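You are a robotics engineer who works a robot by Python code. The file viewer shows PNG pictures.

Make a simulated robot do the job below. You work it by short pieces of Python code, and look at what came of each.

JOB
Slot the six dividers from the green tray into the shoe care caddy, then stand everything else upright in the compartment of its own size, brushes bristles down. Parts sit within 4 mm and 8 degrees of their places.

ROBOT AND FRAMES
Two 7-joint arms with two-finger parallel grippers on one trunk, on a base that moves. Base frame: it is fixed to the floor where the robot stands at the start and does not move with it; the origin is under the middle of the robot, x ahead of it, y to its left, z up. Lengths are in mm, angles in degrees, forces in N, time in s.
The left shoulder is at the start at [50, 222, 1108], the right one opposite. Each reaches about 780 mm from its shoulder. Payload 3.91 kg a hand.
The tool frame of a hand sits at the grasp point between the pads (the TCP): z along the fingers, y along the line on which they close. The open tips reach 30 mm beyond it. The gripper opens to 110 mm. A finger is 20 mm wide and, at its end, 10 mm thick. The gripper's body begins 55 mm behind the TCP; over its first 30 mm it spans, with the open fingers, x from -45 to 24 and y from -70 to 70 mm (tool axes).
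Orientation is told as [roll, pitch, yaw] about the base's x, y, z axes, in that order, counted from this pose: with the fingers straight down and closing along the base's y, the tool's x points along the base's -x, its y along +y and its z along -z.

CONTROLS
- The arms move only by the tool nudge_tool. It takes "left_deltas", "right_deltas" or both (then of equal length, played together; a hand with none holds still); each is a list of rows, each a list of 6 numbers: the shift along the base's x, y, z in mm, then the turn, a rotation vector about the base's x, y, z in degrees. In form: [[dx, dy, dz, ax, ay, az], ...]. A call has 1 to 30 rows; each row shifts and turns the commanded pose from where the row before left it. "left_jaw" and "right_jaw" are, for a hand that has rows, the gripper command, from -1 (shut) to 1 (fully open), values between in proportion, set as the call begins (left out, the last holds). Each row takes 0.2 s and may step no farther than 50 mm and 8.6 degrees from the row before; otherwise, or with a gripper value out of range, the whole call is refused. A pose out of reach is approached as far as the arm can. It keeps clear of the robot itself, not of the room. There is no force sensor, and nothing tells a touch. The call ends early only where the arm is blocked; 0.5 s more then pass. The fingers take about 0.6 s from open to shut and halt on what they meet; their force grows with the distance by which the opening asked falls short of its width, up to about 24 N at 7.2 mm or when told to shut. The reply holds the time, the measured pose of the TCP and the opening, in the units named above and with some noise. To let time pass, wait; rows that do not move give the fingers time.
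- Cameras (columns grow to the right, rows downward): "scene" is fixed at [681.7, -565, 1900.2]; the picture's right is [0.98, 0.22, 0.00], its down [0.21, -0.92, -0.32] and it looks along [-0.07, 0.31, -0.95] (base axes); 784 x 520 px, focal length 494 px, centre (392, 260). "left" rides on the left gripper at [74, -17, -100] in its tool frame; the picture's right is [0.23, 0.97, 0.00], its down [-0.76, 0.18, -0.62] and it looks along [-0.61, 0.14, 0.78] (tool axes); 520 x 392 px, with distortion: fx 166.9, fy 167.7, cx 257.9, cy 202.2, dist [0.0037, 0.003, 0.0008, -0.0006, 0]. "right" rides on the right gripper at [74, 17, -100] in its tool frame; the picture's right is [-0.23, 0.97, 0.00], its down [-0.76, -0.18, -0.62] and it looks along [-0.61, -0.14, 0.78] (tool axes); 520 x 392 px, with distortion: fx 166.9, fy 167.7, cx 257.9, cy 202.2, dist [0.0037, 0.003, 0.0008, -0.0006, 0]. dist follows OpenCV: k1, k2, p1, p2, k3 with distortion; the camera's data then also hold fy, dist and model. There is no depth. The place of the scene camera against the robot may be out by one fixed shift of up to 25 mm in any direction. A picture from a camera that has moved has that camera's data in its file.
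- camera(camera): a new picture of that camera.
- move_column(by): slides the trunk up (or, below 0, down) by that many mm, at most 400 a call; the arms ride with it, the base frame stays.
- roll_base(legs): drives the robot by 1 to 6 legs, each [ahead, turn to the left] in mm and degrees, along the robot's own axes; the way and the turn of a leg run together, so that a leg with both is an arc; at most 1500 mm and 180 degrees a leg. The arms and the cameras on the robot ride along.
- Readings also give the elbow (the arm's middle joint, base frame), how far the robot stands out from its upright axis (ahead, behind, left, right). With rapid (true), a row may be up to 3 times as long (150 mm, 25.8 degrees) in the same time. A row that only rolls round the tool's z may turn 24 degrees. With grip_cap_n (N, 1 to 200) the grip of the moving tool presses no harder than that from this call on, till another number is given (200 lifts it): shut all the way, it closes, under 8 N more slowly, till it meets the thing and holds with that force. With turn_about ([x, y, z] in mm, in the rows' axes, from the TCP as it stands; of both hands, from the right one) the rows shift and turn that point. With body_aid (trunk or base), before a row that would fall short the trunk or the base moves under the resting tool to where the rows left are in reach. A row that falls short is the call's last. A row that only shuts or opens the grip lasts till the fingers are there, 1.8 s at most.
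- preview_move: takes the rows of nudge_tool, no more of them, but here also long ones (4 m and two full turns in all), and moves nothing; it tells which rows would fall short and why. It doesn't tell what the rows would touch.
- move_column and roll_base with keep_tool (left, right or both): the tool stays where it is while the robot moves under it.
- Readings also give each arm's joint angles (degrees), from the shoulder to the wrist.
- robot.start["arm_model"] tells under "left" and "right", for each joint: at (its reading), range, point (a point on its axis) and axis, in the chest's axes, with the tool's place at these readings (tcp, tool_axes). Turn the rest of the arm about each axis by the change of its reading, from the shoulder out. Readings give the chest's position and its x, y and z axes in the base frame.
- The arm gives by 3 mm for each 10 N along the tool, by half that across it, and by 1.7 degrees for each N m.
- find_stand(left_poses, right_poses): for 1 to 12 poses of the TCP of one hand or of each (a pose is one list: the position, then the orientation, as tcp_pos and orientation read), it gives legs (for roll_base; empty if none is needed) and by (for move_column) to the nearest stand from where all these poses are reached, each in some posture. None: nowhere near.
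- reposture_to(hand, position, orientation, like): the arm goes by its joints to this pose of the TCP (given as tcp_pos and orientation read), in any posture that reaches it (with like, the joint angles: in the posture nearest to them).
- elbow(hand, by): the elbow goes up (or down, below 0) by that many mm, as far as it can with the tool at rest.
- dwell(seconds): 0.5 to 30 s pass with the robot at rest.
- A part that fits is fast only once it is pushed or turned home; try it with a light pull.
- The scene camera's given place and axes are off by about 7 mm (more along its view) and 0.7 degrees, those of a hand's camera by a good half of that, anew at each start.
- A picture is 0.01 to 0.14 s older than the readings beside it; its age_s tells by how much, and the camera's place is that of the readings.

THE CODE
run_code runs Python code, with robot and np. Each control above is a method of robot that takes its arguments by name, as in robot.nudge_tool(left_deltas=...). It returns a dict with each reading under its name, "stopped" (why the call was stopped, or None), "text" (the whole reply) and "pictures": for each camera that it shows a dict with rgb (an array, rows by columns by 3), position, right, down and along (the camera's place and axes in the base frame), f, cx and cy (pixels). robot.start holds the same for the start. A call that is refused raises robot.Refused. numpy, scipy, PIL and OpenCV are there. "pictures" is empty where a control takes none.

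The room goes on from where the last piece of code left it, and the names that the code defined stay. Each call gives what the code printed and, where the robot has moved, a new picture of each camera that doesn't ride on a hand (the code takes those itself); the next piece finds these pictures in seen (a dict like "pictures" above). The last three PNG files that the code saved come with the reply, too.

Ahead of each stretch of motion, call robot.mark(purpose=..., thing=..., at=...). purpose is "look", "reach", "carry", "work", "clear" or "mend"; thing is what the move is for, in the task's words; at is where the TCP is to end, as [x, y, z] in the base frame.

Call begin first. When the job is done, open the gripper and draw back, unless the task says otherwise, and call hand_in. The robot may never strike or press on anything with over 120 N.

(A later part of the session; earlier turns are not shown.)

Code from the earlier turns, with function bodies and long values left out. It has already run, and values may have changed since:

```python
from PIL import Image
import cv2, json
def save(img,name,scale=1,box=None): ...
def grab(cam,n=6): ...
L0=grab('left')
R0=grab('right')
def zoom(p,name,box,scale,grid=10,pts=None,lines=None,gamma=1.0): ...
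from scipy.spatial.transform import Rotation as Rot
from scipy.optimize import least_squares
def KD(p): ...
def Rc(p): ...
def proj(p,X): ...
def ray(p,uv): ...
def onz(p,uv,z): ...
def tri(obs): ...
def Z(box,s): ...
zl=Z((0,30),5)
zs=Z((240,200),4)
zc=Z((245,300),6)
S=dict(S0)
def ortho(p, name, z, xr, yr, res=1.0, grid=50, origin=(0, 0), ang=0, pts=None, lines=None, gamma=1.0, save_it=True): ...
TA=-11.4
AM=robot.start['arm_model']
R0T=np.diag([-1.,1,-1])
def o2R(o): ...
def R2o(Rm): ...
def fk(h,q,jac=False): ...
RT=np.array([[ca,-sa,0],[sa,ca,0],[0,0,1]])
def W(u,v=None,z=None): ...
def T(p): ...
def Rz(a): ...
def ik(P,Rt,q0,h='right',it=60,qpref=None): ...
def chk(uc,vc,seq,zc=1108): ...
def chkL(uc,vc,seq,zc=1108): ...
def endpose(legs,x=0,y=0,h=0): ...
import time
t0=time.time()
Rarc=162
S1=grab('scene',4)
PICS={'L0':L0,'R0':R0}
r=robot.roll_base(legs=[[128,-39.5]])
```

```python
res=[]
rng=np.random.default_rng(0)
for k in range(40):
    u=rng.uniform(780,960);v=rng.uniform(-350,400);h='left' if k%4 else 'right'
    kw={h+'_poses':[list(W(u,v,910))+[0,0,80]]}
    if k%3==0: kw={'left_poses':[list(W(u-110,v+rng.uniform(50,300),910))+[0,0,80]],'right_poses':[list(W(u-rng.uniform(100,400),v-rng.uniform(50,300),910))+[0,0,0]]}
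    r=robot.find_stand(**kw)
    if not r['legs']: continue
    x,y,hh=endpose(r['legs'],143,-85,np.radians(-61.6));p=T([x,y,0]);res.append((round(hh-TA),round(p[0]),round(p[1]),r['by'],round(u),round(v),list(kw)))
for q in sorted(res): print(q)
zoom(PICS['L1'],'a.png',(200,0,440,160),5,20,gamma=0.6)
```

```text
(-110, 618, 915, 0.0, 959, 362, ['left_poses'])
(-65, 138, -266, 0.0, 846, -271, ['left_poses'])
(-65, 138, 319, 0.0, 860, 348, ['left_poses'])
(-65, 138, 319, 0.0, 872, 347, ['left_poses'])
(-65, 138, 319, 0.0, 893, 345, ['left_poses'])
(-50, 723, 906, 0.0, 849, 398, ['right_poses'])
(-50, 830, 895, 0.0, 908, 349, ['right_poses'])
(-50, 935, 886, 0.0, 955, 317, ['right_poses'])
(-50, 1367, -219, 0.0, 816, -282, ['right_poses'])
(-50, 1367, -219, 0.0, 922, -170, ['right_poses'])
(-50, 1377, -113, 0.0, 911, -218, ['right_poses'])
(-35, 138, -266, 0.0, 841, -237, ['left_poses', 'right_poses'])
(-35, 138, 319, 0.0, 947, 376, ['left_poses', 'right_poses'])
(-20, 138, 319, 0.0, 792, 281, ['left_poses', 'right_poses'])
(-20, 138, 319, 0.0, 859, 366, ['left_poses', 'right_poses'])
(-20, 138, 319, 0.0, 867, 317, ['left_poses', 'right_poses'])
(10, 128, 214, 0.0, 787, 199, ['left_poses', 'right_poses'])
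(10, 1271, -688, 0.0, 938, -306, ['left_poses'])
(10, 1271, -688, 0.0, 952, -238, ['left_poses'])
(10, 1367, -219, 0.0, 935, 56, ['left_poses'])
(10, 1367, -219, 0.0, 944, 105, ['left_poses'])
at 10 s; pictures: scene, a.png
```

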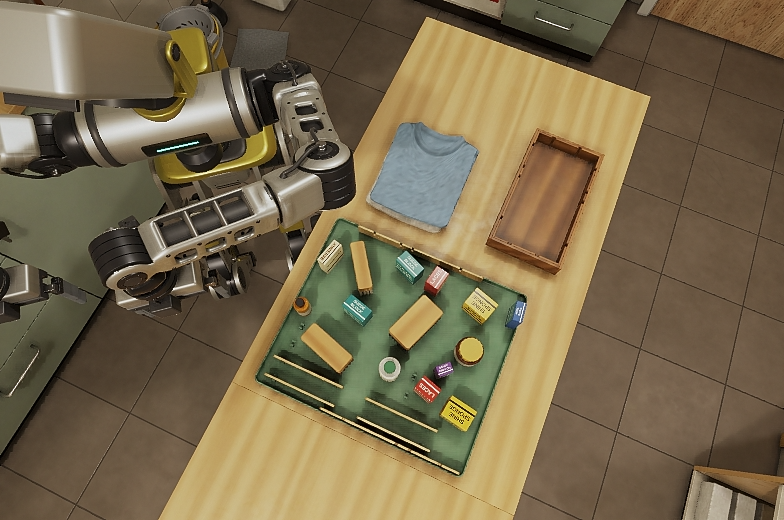

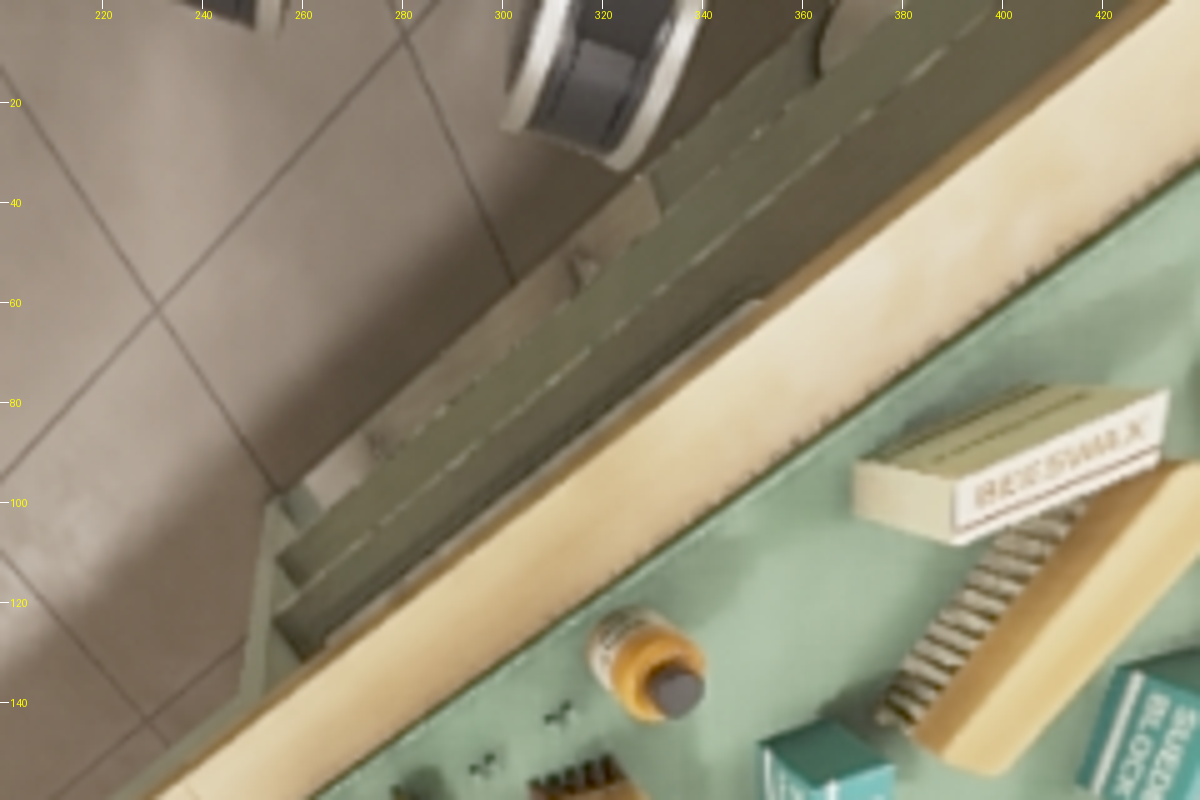

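```python
ps=[robot.camera(camera='left')['pictures']['left'] for i in range(12)]
np.set_printoptions(precision=2)
print(np.std([p['position'] for p in ps],0),np.degrees(np.std([p['along'] for p in ps],0)),np.degrees(np.std([p['right'] for p in ps],0)))
print(np.array([p['position'] for p in ps])[:4])
# nominal mount
a=np.arctan2(17,74); rad=np.array([np.cos(a),-np.sin(a),0]); t=np.radians(38.63)
al=-np.sin(t)*rad+np.array([0,0,np.cos(t)]); ri=np.array([np.sin(a),np.cos(a),0]); dn=np.cross(al,ri)
print(al,ri,dn)
p=robot.start; Rt=o2R(p['left_orientation'])
np.set_printoptions(precision=4)
print(Rc(L0)@fk('left',AM['left']['at'])[1], (L0['position']-np.array(p['left_tcp_pos']))@Rt)
print(Rc(PICS['L2'])@o2R([0,0,-61.6]), (PICS['L2']['position']-np.array([316.0, -449.3, 1129.2]))@o2R([0,0,-61.6]))
np.set_printoptions(precision=1)
def Rtab(yaw,pitch=0,roll=0):
    # table-frame yaw; pitch/roll about the hand's own horizontal axes
    return Rz(yaw+TA)@Rot.from_euler('xy',[roll,pitch],degrees=True).as_matrix()@R0T
def rows_for(start,wps,vmax=45,wmax=8.3,ease=True):
    # start, wps: (u,v,z,yaw,pitch,roll) in the table frame; yaw unwrapped; corners rounded
    P=np.array([list(w)+[0]*(6-len(w)) for w in [start]+list(wps)],float)
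    seg=np.maximum(np.linalg.norm(np.diff(P[:,:3],axis=0),axis=1)/vmax,np.linalg.norm(np.diff(P[:,3:],axis=0),axis=1)/wmax)
    s=np.r_[0,np.cumsum(np.maximum(seg,1e-6))];n=int(np.ceil(s[-1]))
    w=np.ones(max(n,1))
    if ease and n>=3: w=np.r_[.5,np.ones(n-1),.5]
    tt=np.r_[0,np.cumsum(w)];tt=tt/tt[-1]*s[-1]
    Q=np.array([np.interp(tt,s,P[:,k]) for k in range(6)]).T
    rows=[]
    for A,B in zip(Q[:-1],Q[1:]):
        rows.append([float(x) for x in np.r_[W(B[:3]-A[:3]),Rot.from_matrix(Rtab(*B[3:])@Rtab(*A[3:]).T).as_rotvec(degrees=True)]])
    return rows
cur=np.r_[T([316.0,-449.3,1129.2]),-61.55-TA,0,0];print(cur)
rows=rows_for(cur,[(520,-330,1060,0),(680,-200,1040,80),(700,-60,1000,180)])
print(len(rows));print(robot.preview_move(left_deltas=rows[:30])['text'])
```

```text
[0. 0. 0.] [0. 0. 0.] [0. 0. 0.]
[[ 266.3 -393.1 1229.6]
 [ 266.3 -393.1 1229.6]
 [ 266.3 -393.1 1229.6]
 [ 266.3 -393.1 1229.6]]
[-0.61  0.14  0.78] [0.22 0.97 0.  ] [-0.76  0.17 -0.62]
[[ 0.2271  0.9739  0.0001]
 [-0.761   0.1775 -0.624 ]
 [-0.6077  0.1416  0.7814]] [  74.4308  -17.3949 -100.4305]
[[ 0.2279  0.9737  0.0004]
 [-0.7611  0.1784 -0.6236]
 [-0.6073  0.1418  0.7817]] [  73.0748  -16.9885 -100.4   ]
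[ 398.6 -378.  1129.2  -50.1    0.     0. ]
29
every row is in reach
at 10 s; pictures: scene
```

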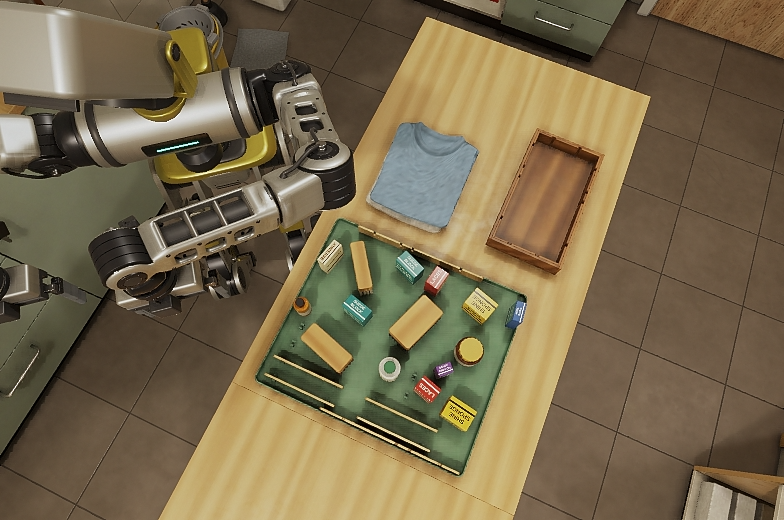

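```python
MC=np.array([[0.2275,0.9738,0.0],[-0.7610,0.1780,-0.6238],[-0.6075,0.1419,0.7815]]);U_,_,V_=np.linalg.svd(MC);MC=U_@V_
TC=np.array([74.,-17.3,-100.4])
def toolpose(p):
    Rt=Rc(p).T@MC; return p['position']-Rt@TC,Rt
def tab6(P,Rt,ref=0):
    e=Rot.from_matrix(RT.T@Rt@R0T).as_euler('xyz',degrees=True)
    y=e[2]+360*np.round((ref-e[2])/360); return np.r_[T(P),y,e[1],e[0]]
LOG=[]
def jawv(w): return float(np.clip(-1+2*w/110.,-1,1))
def go(wps,jaw=None,vmax=45,wmax=8.3,ease=True,quiet=False,pad=0,**kw):
    global cur,last
    if np.isscalar(wps[0]): wps=[wps]
    rows=rows_for(cur,wps,vmax,wmax,ease)+[[0.]*6]*pad
    if jaw is not None: kw['left_jaw']=jawv(jaw)
    for i in range(0,len(rows),30):
        r=robot.nudge_tool(left_deltas=rows[i:i+30],**kw); last=r
        if r['stopped']: break
    tgt=np.array(list(wps[-1])+[0]*(6-len(wps[-1])),float)
    m=tab6(np.array(r['left_tcp_pos']),o2R(r['left_orientation']),tgt[3])
    if r['stopped']: print('STOPPED',r['stopped']); cur=m
    else: cur=tgt
    if not quiet: print('t',r['time'],'cmd',tgt,'meas',m,'w',r['left_gripper_width'],'q',r['left_joint angles'])
    return r
def look(name,show=None,scale=2.6):
    p=grab('left',3);PICS[name]=p
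    p['tool']=toolpose(p);p['w']=last['left_gripper_width'];p['cmd']=cur.copy()
    print(name,'tool from camera',np.round(tab6(*p['tool'],cur[3]),2).tolist())
    if show: zoom(p,show,(0,0,520,290),scale,20)
    return p
def mark(purpose,thing,u,v,z): robot.mark(purpose=purpose,thing=thing,at=[float(x) for x in W(u,v,z)])
cur=np.r_[tab6(*toolpose(PICS['L2']),-50)[:4],0,0];print(cur)
mark('reach','long divider',695,-60,910)
go((560,-340,1040,0),jaw=24);look('L3','a.png')
go((690,-230,1030,60));look('L4','b.png')
go((720,-110,1020,110));look('L5','c.png')
```

```text
[ 399.4 -378.5 1129.2  -50.2    0.     0. ]
t 12.1 cmd [ 560. -340. 1040.    0.    0.    0.] meas [ 559.8 -337.9 1039.6    0.3   -0.1    0.1] w 24.5 q [110.6, 30.2, -96.8, 86.8, -72.6, 94.7, -73.3]
L3 tool from camera [560.14, -338.71, 1039.48, 0.31, -0.04, 0.08]
t 14.5 cmd [ 690. -230. 1030.   60.    0.    0.] meas [ 689.2 -229.5 1030.8   60.1   -0.2    0. ] w 24.5 q [114.7, 52.3, -104.1, 88.7, -75.4, 96.3, -34.4]
L4 tool from camera [690.72, -228.58, 1029.53, 60.12, -0.27, -0.07]
t 16.5 cmd [ 720. -110. 1020.  110.    0.    0.] meas [ 720.  -107.5 1021.8  109.9   -0.1    0.1] w 24.5 q [121.8, 74.1, -108.2, 100.3, -79.4, 100.8, 6.0]
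L5 tool from camera [719.68, -107.47, 1020.88, 109.99, -0.0, -0.06]
at 16 s; pictures: scene, a.png, b.png, c.png
```

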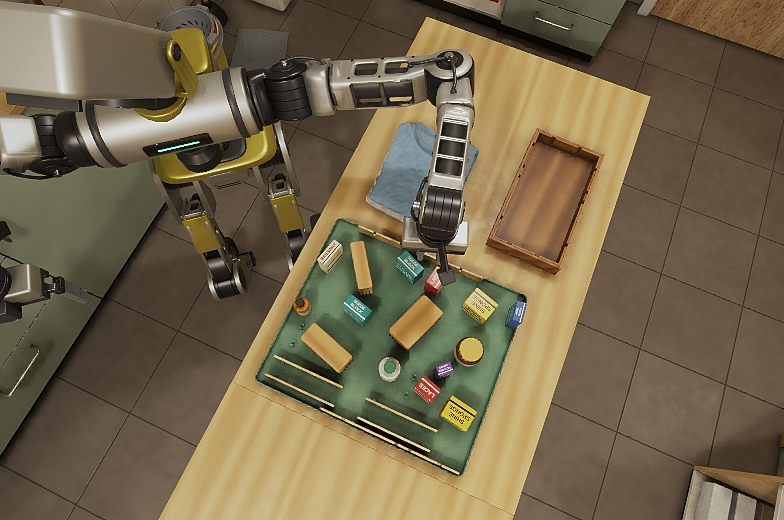

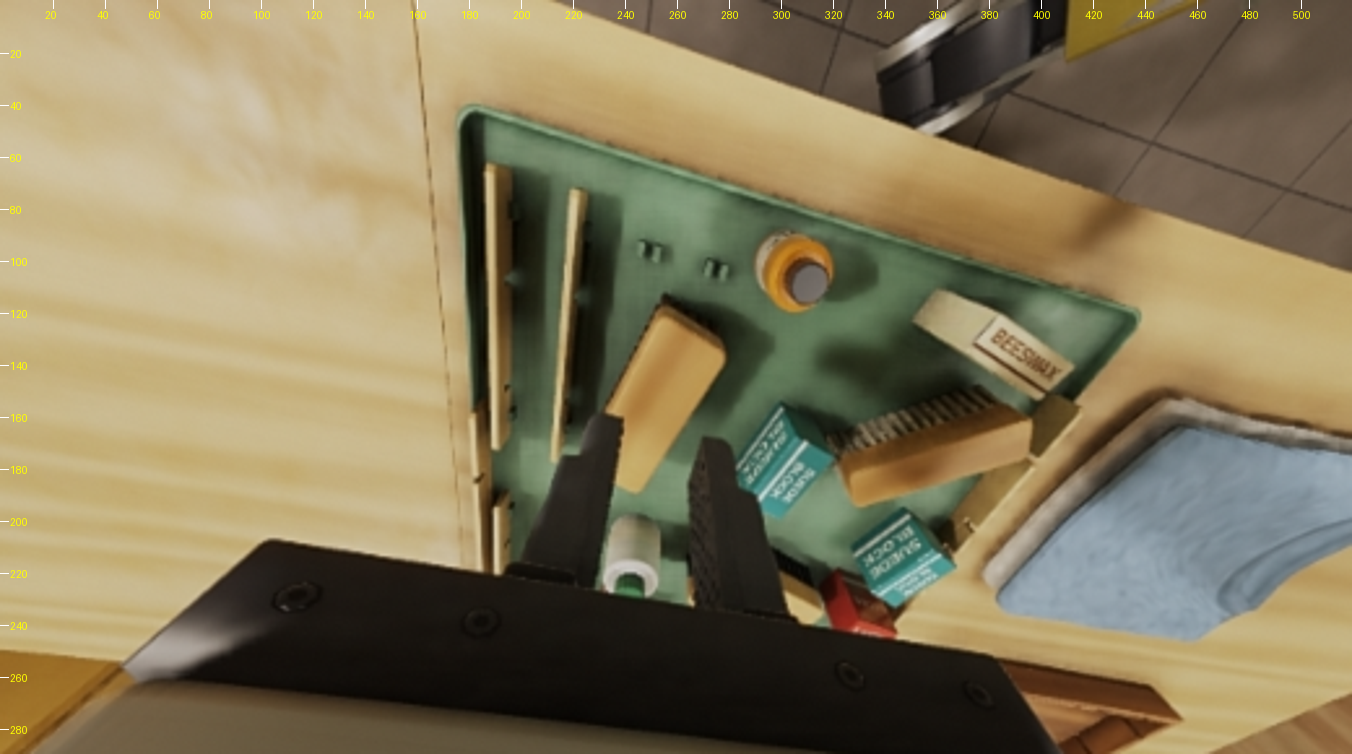

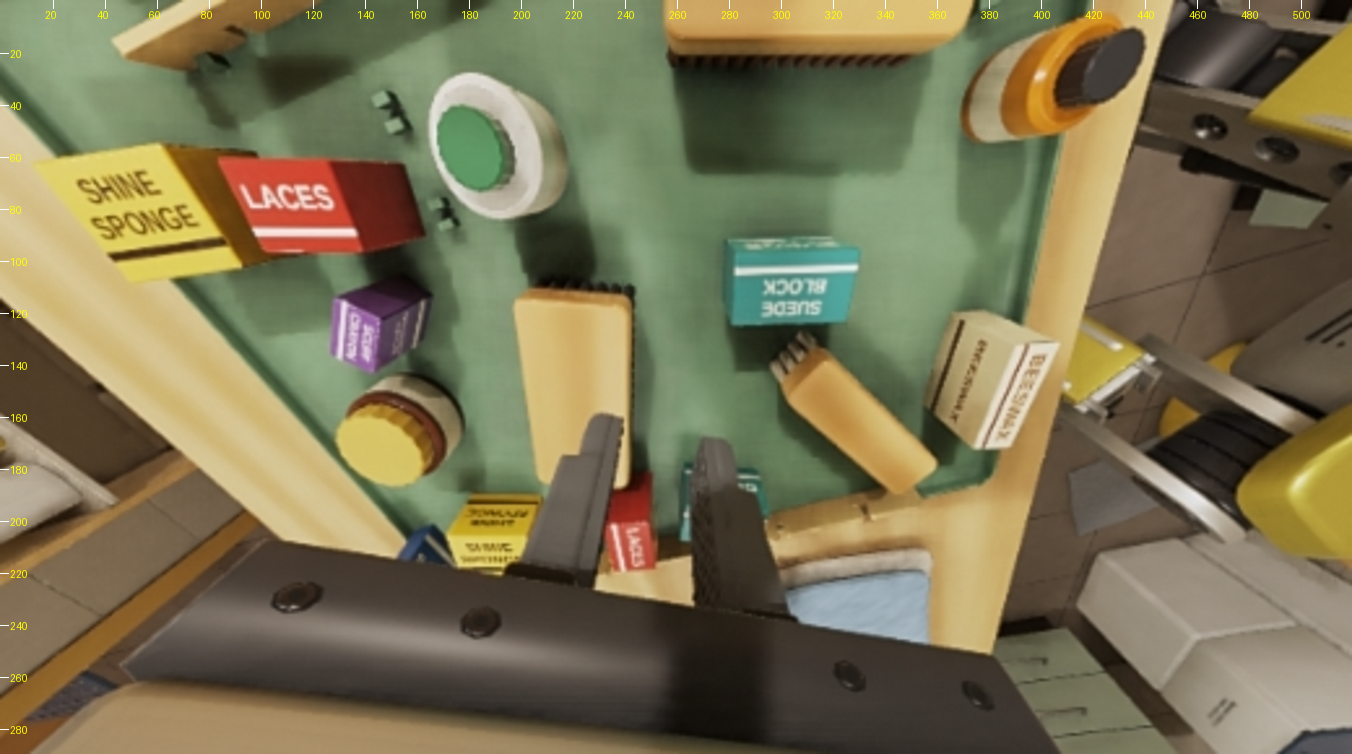

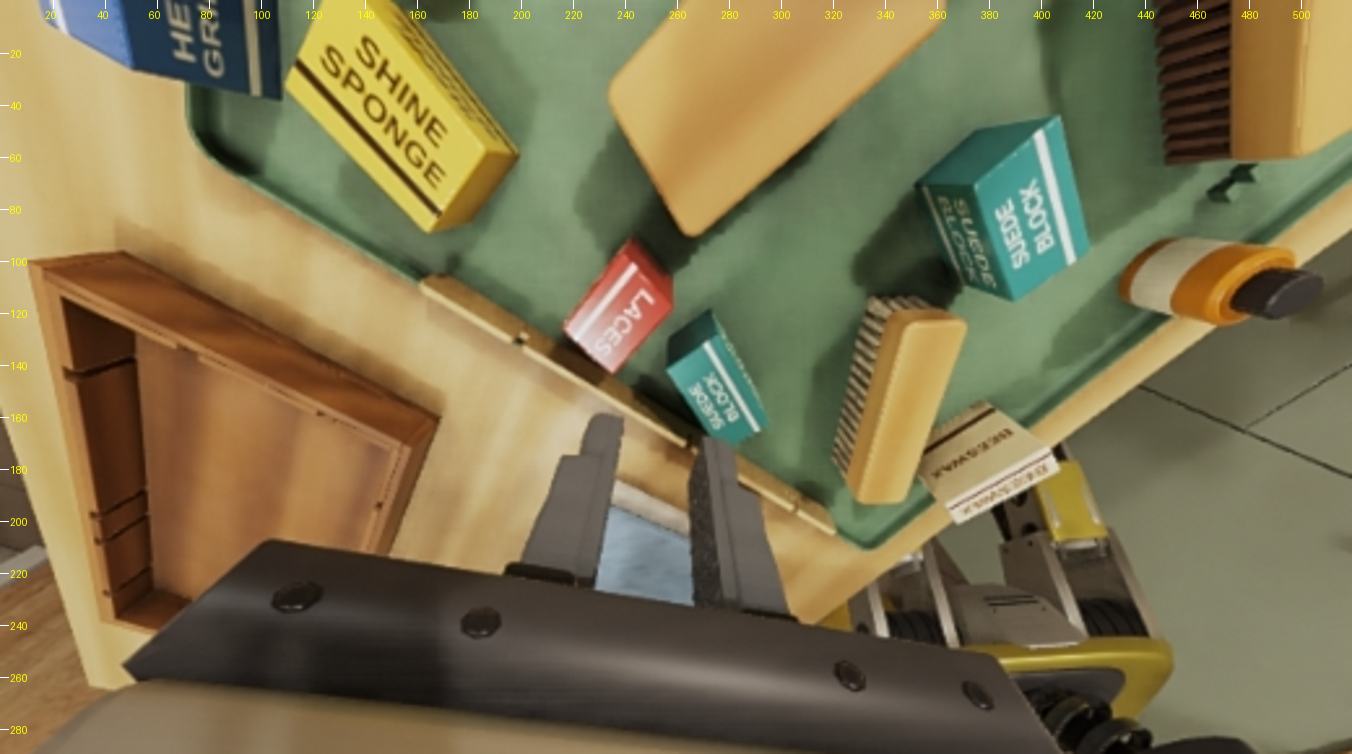

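```python
go((715,-70,1000,145));look('L6','a.png')
go((697,-65,975,180));look('L7','b.png')
```

```text
t 18.3 cmd [ 715.  -70. 1000.  145.    0.    0.] meas [ 714.7  -67.4 1001.8  144.8    0.1    0. ] w 24.5 q [120.8, 82.9, -107.1, 106.6, -82.7, 101.6, 38.9]
L6 tool from camera [713.96, -67.8, 1001.57, 144.87, 0.25, -0.03]
t 19.8 cmd [697. -65. 975. 180.   0.   0.] meas [697.8 -63.9 976.3 180.   -0.1   0.2] w 24.5 q [116.9, 86.0, -106.5, 112.2, -84.2, 98.7, 76.6]
L7 tool from camera [696.23, -63.27, 976.32, 179.95, -0.04, 0.22]
at 20 s; pictures: scene, a.png, b.png
```

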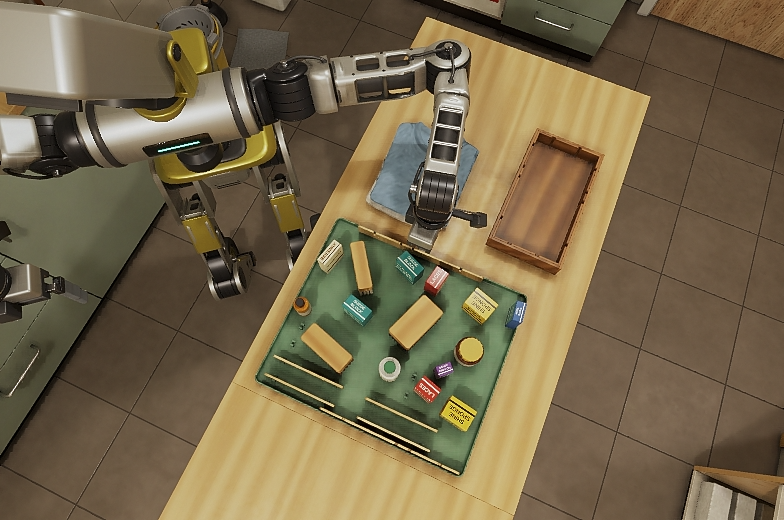

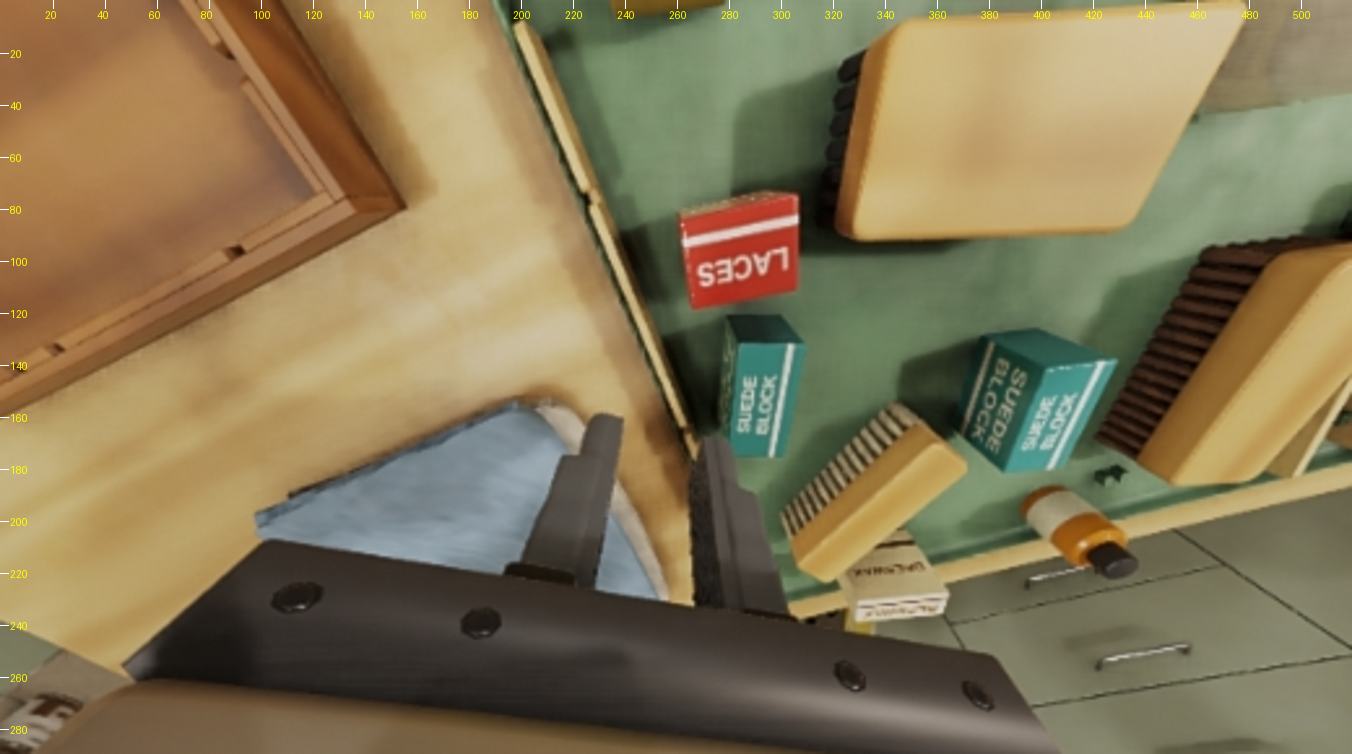

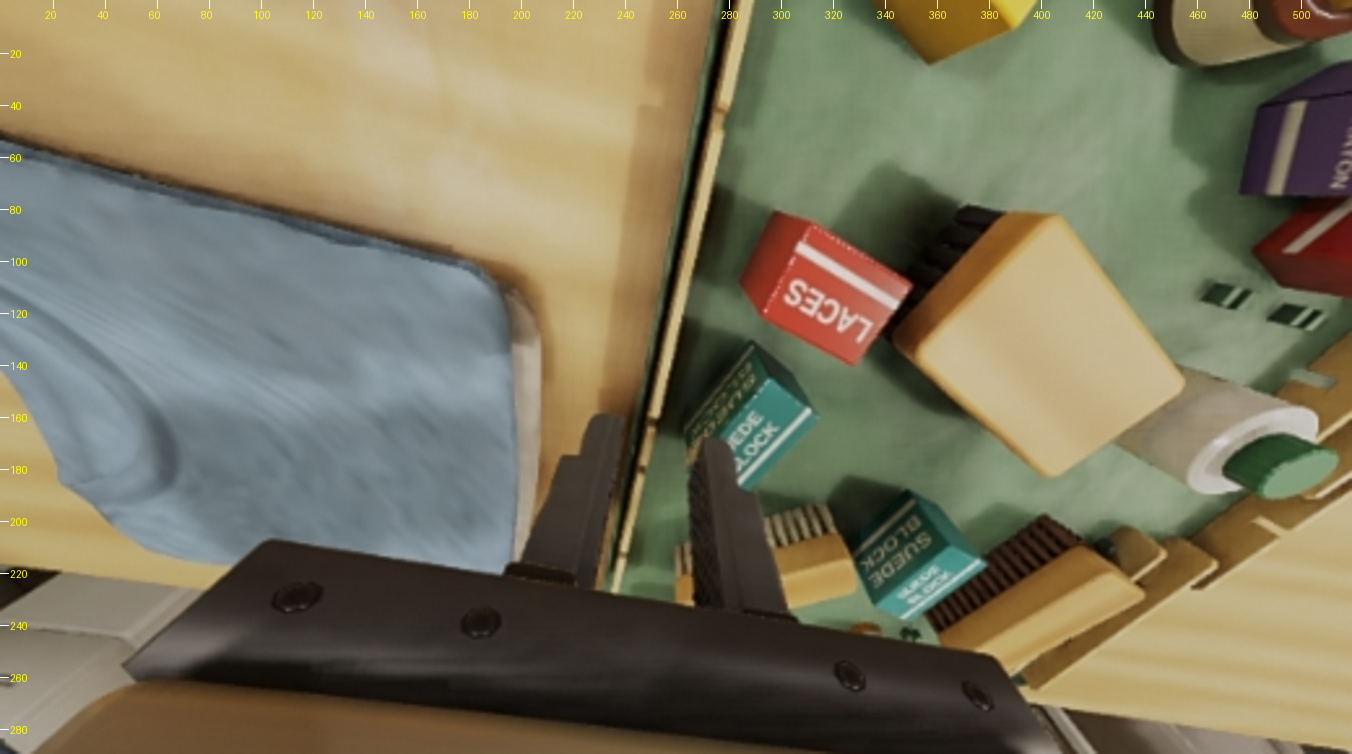

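```python
PICS['S']=S
z26=Z((0,0),2.6);z9=Z((345,205),9)
SP={'bees':([zs(*q) for q in[(309,238),(380,158),(403,175),(330,258)]],918),
'suede1':([z9(*q) for q in[(553,412),(712,570),(635,647),(472,478)]],905),
'laces1':([z9(*q) for q in[(833,547),(938,612),(833,757),(728,690)]],915),
'shine1':([zs(*q) for q in[(950,351),(1034,418),(980,478),(898,412)]],905),
'blue':([zs(*q) for q in[(1112,405),(1145,411),(1128,490),(1097,483)]],920),
'suede2':([zs(*q) for q in[(447,379),(530,440),(497,482),(413,420)]],907),
'purple':([zs(*q) for q in[(783,668),(840,647),(857,685),(798,706)]],905),
'laces2':([zs(*q) for q in[(737,703),(805,760),(768,803),(702,748)]],915),
'shine2':([zs(*q) for q in[(848,783),(948,852),(905,925),(805,858)]],905),
'brN':([zs(*q) for q in[(440,170),(495,162),(530,345),(475,358)]],910),
'brL':([zs(*q) for q in[(738,377),(815,452),(672,595),(596,520)]],915),
'brM':([zs(*q) for q in[(298,490),(455,632),(398,692),(243,550)]],915)}
BOX={}
for n,(pp,z) in SP.items():
    Q=T(onz(S,pp,z))[:,:2];e1=(Q[1]-Q[0]+Q[2]-Q[3])/2;e2=(Q[3]-Q[0]+Q[2]-Q[1])/2
    if np.linalg.norm(e2)>np.linalg.norm(e1): e1,e2=e2,e1
    BOX[n]=np.array([*Q.mean(0),(np.degrees(np.arctan2(e1[1],e1[0]))+90)%180-90,np.linalg.norm(e1),np.linalg.norm(e2),z]);print(n,BOX[n])
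SG=np.array([[1,1],[-1,1],[-1,-1],[1,-1]])
def corners(b,z=None):
    c,s=np.cos(np.radians(b[2])),np.sin(np.radians(b[2]));q=SG*np.array([b[3],b[4]])/2
    return np.c_[b[0]+c*q[:,0]-s*q[:,1],b[1]+s*q[:,0]+c*q[:,1],np.full(4,b[5] if z is None else z)]
PK={'L3':{'bees':([(1001,313),(1074,370),(1046,396),(974,343)],[(940,290),(913,320)])},
'L4':{'shine2':([(35,162),(161,143),(243,268),(133,281)],[]),'laces2':([(219,156),(332,160),(361,252),(266,253)],[(398,164),(425,236)]),
 'purple':([(333,297),(381,313),(371,372),(331,358)],[(412,279),(432,295)]),'suede2':([(732,254),(860,247),(846,323),(731,326)],[]),
 'bees':([(1027,343),(1058,342),(1008,448),(977,449)],[(955,313),(985,310),(927,405)]),'laces1':([(657,568),(612,571)],[])},
'L5':{'shine1':([(285,77),(430,233),(484,152)],[(518,155)]),'laces1':([(563,327),(613,373),(673,307),(626,256)],[(630,238)]),
 'suede1':([(667,369),(708,342),(766,422)],[(712,310),(668,340)]),'suede2':([(1060,115),(1089,251),(1012,301),(982,158)],[(916,186),(955,133)]),
 'bees':([(955,523),(1060,468),(1050,452),(945,505)],[(987,401)]),'blue':([(133,68)],[(281,100)])},
'L6':{'laces1':([(680,216),(799,194),(798,290),(692,309)],[]),'suede1':([(738,341),(805,343),(783,457),(728,456)],[(727,316),(783,315)]),
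 'suede2':([(1059,361),(1117,360),(1059,469),(1005,472)],[(983,335),(1035,328)]),'bees':([(855,601),(948,594),(944,613),(859,620)],[])},
'L7':{'laces1':([(808,222),(913,286),(853,365),(755,310)],[(776,210),(741,282)]),'suede1':([(779,378),(819,412)],[(751,340)]),'suede2':([(947,541),(986,563),(905,619),(872,598)],[(908,490)]),'shine1':([],[(930,65)])}}
from scipy.optimize import linear_sum_assignment
OBS=[]
def addobs(pn,n,uv,top):
    if len(uv)==0:return
    pr=proj(PICS[pn],W(corners(BOX[n],None if top else 850)));uv=np.array(uv)
    D=((uv[:,None]-pr[None])**2).sum(2);i,j=linear_sum_assignment(D)
    for a,b in zip(i,j): OBS.append((pn,n,b,top,uv[a]))
for n,(pp,z) in SP.items(): addobs('S',n,pp,True)
for pn in PK:
    for n,(tp,bt) in PK[pn].items():
        addobs(pn,n,[z26(*q) for q in tp],True);addobs(pn,n,[z26(*q) for q in bt],False)
addobs('L0','bees',[zl(*q) for q in[(512,428),(686,528),(675,572),(503,468)]],True)
addobs('L1','bees',[Z((200,0),5)(*q) for q in[(953,485),(1170,390),(1160,460),(955,545)]],True)
def adj(p,d):
    # d: shift (camera axes, mm) and turn (camera axes, degrees)
    R=Rc(p);q=dict(p);q['position']=p['position']+d[:3]@R
    R2=cv2.Rodrigues(np.radians(np.array(d[3:6],float)))[0].T@R;q['right'],q['down'],q['along']=R2;return q
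names=list(BOX);pns=['L0','L1','L3','L4','L5','L6','L7']
def unpack(x):
    B={n:x[13+6*i:19+6*i] for i,n in enumerate(names)};o=13+6*len(names)
    Pp={n:adj(adj(PICS[n],x[o+6*i:o+6*i+6]),x[:6]) for i,n in enumerate(pns)};Pp['S']=adj(S,x[6:12]);return B,Pp,x[12]
x0=np.r_[np.zeros(12),850,np.concatenate([BOX[n] for n in names]),np.zeros(6*len(pns))]
def resid(x,full=False):
    B,Pp,zf=unpack(x);r=[]
    for pn,n,k,top,uv in OBS: r.append(proj(Pp[pn],W(corners(B[n],None if top else zf)[k]))[0]-uv)
    r=np.array(r)
    if full:return r
    o=13+6*len(names)
    return np.r_[r.ravel()/.6,x[:3]/3,x[3:6]/.3,x[6:9]/10,x[9:12]/.7,x[o:]/np.tile([.5,.5,.5,.1,.1,.1],len(pns)),[(B[n][5]-BOX[n][5])/15 for n in names]]
sol=least_squares(resid,x0,loss='soft_l1');B,Pp,zf=unpack(sol.x)
np.set_printoptions(precision=2);print('mount',sol.x[:6],'scene',sol.x[6:12],'floor',zf);np.set_printoptions(precision=1)
for n in names:print(n,B[n])
r=resid(sol.x,True);print('rms',r.std())
for o,e in zip(OBS,r):
    if np.abs(e).max()>1.5:print(o,e)
```

```text
bees [ 507.7 -159.6   75.7   58.3   15.9  918. ]
suede1 [ 674.9 -109.   -23.3   55.3   25.9  905. ]
laces1 [ 738.8 -117.5   78.    43.    28.7  915. ]
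shine1 [ 842.7 -129.9  -16.8   54.    43.4  905. ]
blue [ 919.4 -118.3  -81.8   42.1   16.3  920. ]
suede2 [ 613.4 -241.7  -12.5   54.4   27.5  907. ]
purple [ 823.9 -284.    43.4   30.8   19.9  905. ]
laces2 [ 807.6 -332.5  -15.6   41.3   27.4  915. ]
shine2 [ 880.5 -350.8   -9.7   56.3   40.6  905. ]
brN [ 580.3 -155.   -54.7  105.2   29.5  910. ]
brL [ 735.1 -220.6   69.1  103.6   54.1  915. ]
brM [ 593.3 -341.8  -17.1  106.9   39.9  915. ]
mount [ 5.59  6.21  0.42  0.    0.03 -0.16] scene [ 4.26 -0.77 11.36 -0.2   0.26 -0.25] floor 851.6285972851923
bees [ 518.4 -157.3   76.4   57.    16.8  913.7]
suede1 [ 684.3 -108.7  -22.3   55.2   27.8  906.1]
laces1 [ 747.4 -115.5   77.7   42.4   29.8  911.8]
shine1 [ 851.2 -126.8  -17.7   55.8   39.4  902.9]
blue [ 920.9 -116.1  -68.6   42.9    6.7  917. ]
suede2 [ 622.2 -239.9  -15.7   55.6   28.6  905. ]
purple [ 831.2 -280.6   43.9   30.3   18.8  909.2]
laces2 [ 815.9 -329.1  -16.5   41.1   29.9  911.7]
shine2 [ 888.6 -345.5   -9.3   55.    41.8  899.3]
brN [ 590.6 -153.9  -54.5  103.7   29.1  910. ]
brL [ 743.5 -218.1   69.2  102.4   53.4  915. ]
brM [ 603.8 -338.4  -17.   105.5   39.4  915. ]
rms 1.229358450365788
('S', 'shine1', np.int64(3), True, array([484.5, 319. ])) [1.7 0.2]
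('S', 'blue', np.int64(2), True, array([517.5, 300.8])) [-2.5 -0.6]
('S', 'blue', np.int64(1), True, array([525.8, 302.2])) [-7.4 -1.9]
('S', 'blue', np.int64(0), True, array([521.5, 322. ])) [-2.5 -0.8]
('S', 'blue', np.int64(3), True, array([513.8, 320.2])) [1.9 0.8]
('L3', 'bees', np.int64(2), True, array([374.1, 131.4])) [-1.   1.6]
('L3', 'bees', np.int64(2), False, array([350.7, 122.6])) [ 1.7 -1.3]
('L4', 'laces2', np.int64(2), True, array([127.2,  61. ])) [-1.9  0.1]
('L4', 'laces2', np.int64(2), False, array([152.6,  62.6])) [1.7 0. ]
('L4', 'purple', np.int64(1), True, array([146. , 119.9])) [-0.7  2.2]
('L4', 'purple', np.int64(2), False, array([158. , 106.8])) [-5.8 -1.5]
('L4', 'suede2', np.int64(2), True, array([330.3,  94.5])) [0.  2.1]
('L5', 'shine1', np.int64(1), True, array([164.9,  89.1])) [-0.5 -1.6]
('L5', 'laces1', np.int64(2), True, array([240.3,  98. ])) [-0.5 -1.9]
('L5', 'laces1', np.int64(2), False, array([241.8,  91. ])) [ 1.8 -0.7]
('L5', 'suede1', np.int64(3), True, array([271.8, 131. ])) [ 2.7 -2. ]
('L5', 'suede1', np.int64(3), False, array([273.3, 118.7])) [-1.6 -0. ]
('L5', 'suede2', np.int64(0), True, array([377.2,  60.3])) [-3.2  9.9]
('L5', 'suede2', np.int64(3), False, array([366.8,  50.7])) [ 8.2 -1.2]
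('L6', 'suede2', np.int64(0), True, array([406.8, 138.3])) [-3.8  2.1]
('L6', 'bees', np.int64(0), True, array([329.9, 238. ])) [-1.8 -0. ]
('L7', 'laces1', np.int64(0), True, array([289.9, 118.7])) [1.5 1.2]
('L7', 'suede1', np.int64(0), True, array([299.1, 144.9])) [-3.  -0.3]
('L7', 'suede2', np.int64(0), True, array([363.7, 207.6])) [1.6 1.1]
('L7', 'suede2', np.int64(1), True, array([334.9, 229.5])) [0.9 2.6]
at 20 s; pictures: none, as the robot has not moved
```

```python
MOUNT=sol.x[:6].copy()
def toolcam(m):
    p=dict(L0);p['position']=TC.copy();p['right'],p['down'],p['along']=MC;return adj(p,m)
def finger_lines(w,tc):
    Ls=[]
    for s in(1,-1):
        a,b=s*w/2,s*(w/2+10)
        Ls.append(proj(tc,[[10,a,30],[10,b,30],[-10,b,30],[-10,a,30],[10,a,30]]))
        for x,y in((10,a),(10,b),(-10,a)): Ls.append(proj(tc,[[x,y,30],[x,y,-20]]))
    return Ls
zoom(PICS['L5'],'a.png',(185,145,315,245),10,10,lines=finger_lines(24.5,toolcam(MOUNT)),gamma=.6)
zoom(PICS['L5'],'b.png',(185,145,315,245),10,10,lines=finger_lines(24.5,toolcam(np.zeros(6))),gamma=.6)
zoom(PICS['L0'],'c.png',(110,135,390,255),5,10,lines=finger_lines(110.1,toolcam(MOUNT)),gamma=.6)
```

```text
at 20 s; pictures: a.png, b.png, c.png
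```

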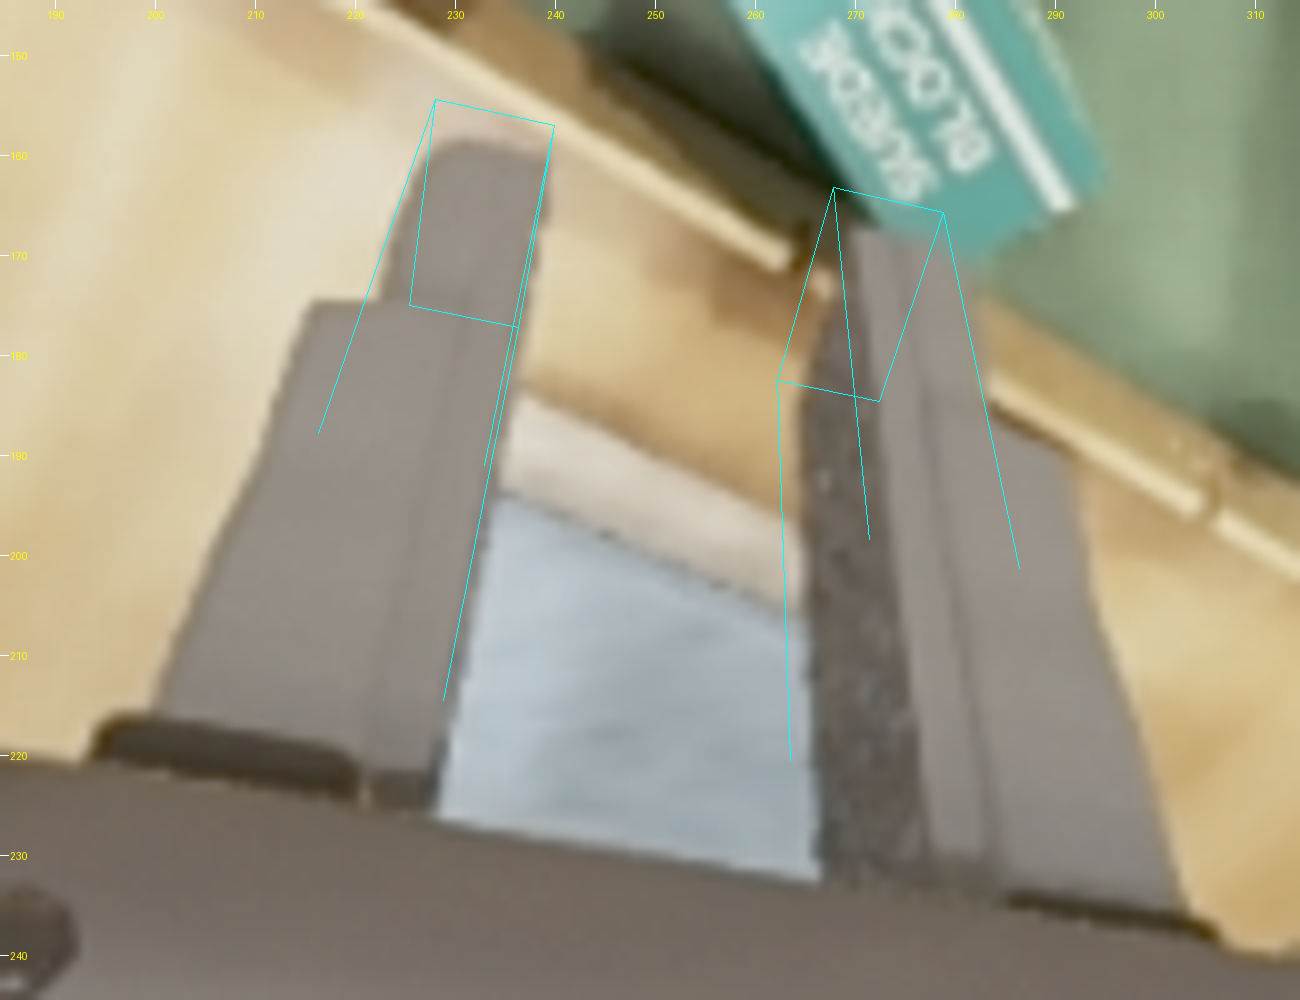

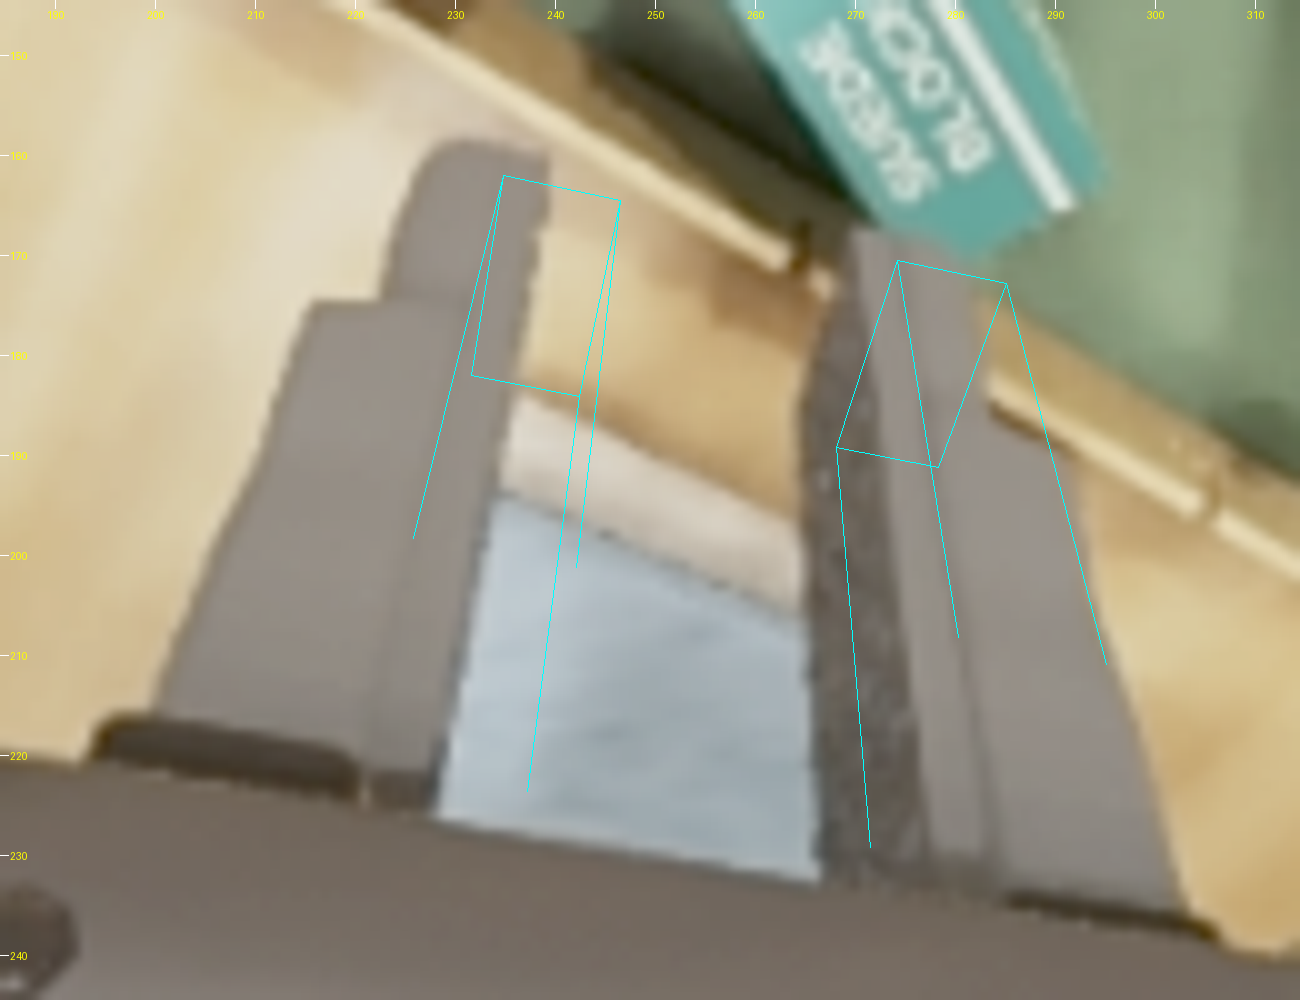

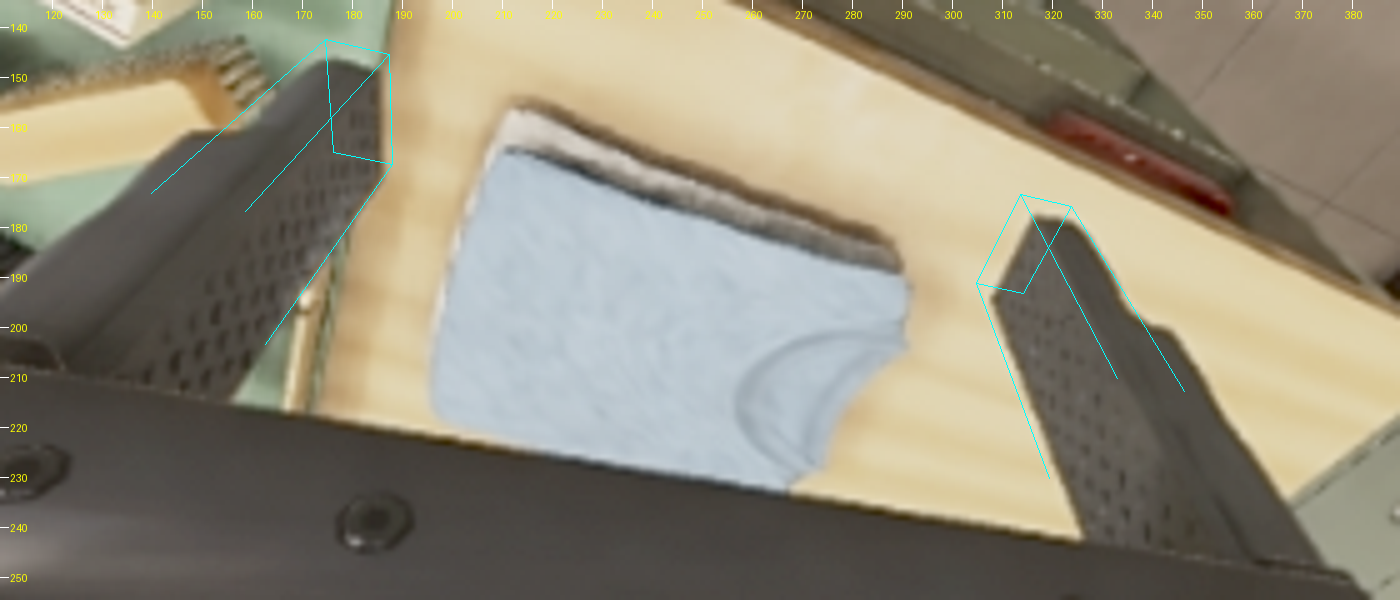

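```python
from scipy.sparse import lil_matrix
zoom(Pp['L6'],'a.png',(0,0,170,170),7,10)
zoom(Pp['L5'],'b.png',(0,85,180,255),7,10)
ii=[ortho(Pp[n],None,897,(480,980),(-480,-30),0.8,50,ang=TA) for n in('L3','L4')]
Image.fromarray(np.hstack([np.array(i) for i in ii])).save('c.png')
def triT(obs,Pq=None):
    Pq=Pq or Pp
    X,e=tri([(Pq[n],np.array(uv)) for n,uv in obs]);return T(X),np.round(e,1).tolist()
zc9=Z((480,120),9)
print('A+u',triT([('S',z9(1242,660)),('L5',z26(419,283)),('L6',z26(519,24))]))
print('A-u',triT([('S',z9(120,190)),('L5',z26(835,530)),('L3',z26(1078,408))]))
print('notch',triT([('S',z9(1042,575)),('L5',z26(519,341)),('L6',z26(592,197)),('L7',z26(720,116))]))
print('cad top near',triT([('S',zc9(82,1060)),('L5',z26(417,437)),('L6',z26(347,197))]))
print('cad bot near',triT([('S',zc9(52,1118)),('L5',z26(440,417)),('L6',z26(406,208))]))
print('cad top far',triT([('S',zc9(732,1340)),('L5',z26(28,264))]))
print('cad bot far',triT([('S',zc9(672,1395)),('L5',z26(124,252))]))
print('s end',triT([('S',zc(172,332)),('L3',z26(578,188))]),triT([('S',zc(118,442)),('L3',z26(490,164))]),triT([('S',zc(447,648)),('L3',z26(474,410))]))
print('caps',triT([('S',zs(238,408)),('L3',z26(808,282)),('L4',z26(1112,62)),('L6',z26(1118,564))]),triT([('S',zc(868,403)),('L4',z26(469,148)),('L7',z26(1293,470))]),triT([('S',zs(926,598)),('L4',z26(378,452))]))
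```

```text
A+u (array([835.9, -66.7, 880.5]), [[0.5, -0.2], [0.8, 0.7], [0.8, -1.0]])
A-u (array([541.1, -66.4, 873.9]), [[0.5, 0.4], [0.2, 0.1], [0.8, -0.4]])
notch (array([785.5, -65.6, 875.4]), [[0.6, 0.3], [0.4, 0.5], [-0.2, -0.2], [0.1, 1.4]])
cad top near (array([818. ,  23.9, 881.1]), [[1.5, 0.8], [-0.9, 1.7], [5.1, 3.1]])
cad bot near (array([814.8,  19.4, 852.9]), [[0.3, 0.1], [0.4, 0.7], [0.5, -0.6]])
cad top far (array([978. ,  15.5, 895.3]), [[-0.0, -0.2], [-0.2, -0.4]])
cad bot far (array([977.5,  14.3, 853.7]), [[0.0, -0.3], [-0.1, -0.5]])
s end (array([ 505.1, -393.8,  875.5]), [[-0.1, 0.1], [0.1, 0.1]]) (array([ 506.3, -433.7,  878.2]), [[-0.4, 0.1], [0.5, 0.7]]) (array([ 635.9, -448. ,  873.8]), [[-0.4, 0.3], [0.5, 0.3]])
caps (array([ 512. , -279.8,  914.6]), [[-0.2, 0.4], [0.3, -0.1], [-1.3, 1.0], [0.1, 0.4]]) (array([ 732.7, -323.6,  924.9]), [[0.2, 0.2], [0.0, 0.1], [-0.5, 0.4]]) (array([ 865.1, -224.1,  907.7]), [[-0.0, 0.1], [0.1, 0.1]])
at 20 s; pictures: a.png, b.png, c.png
```

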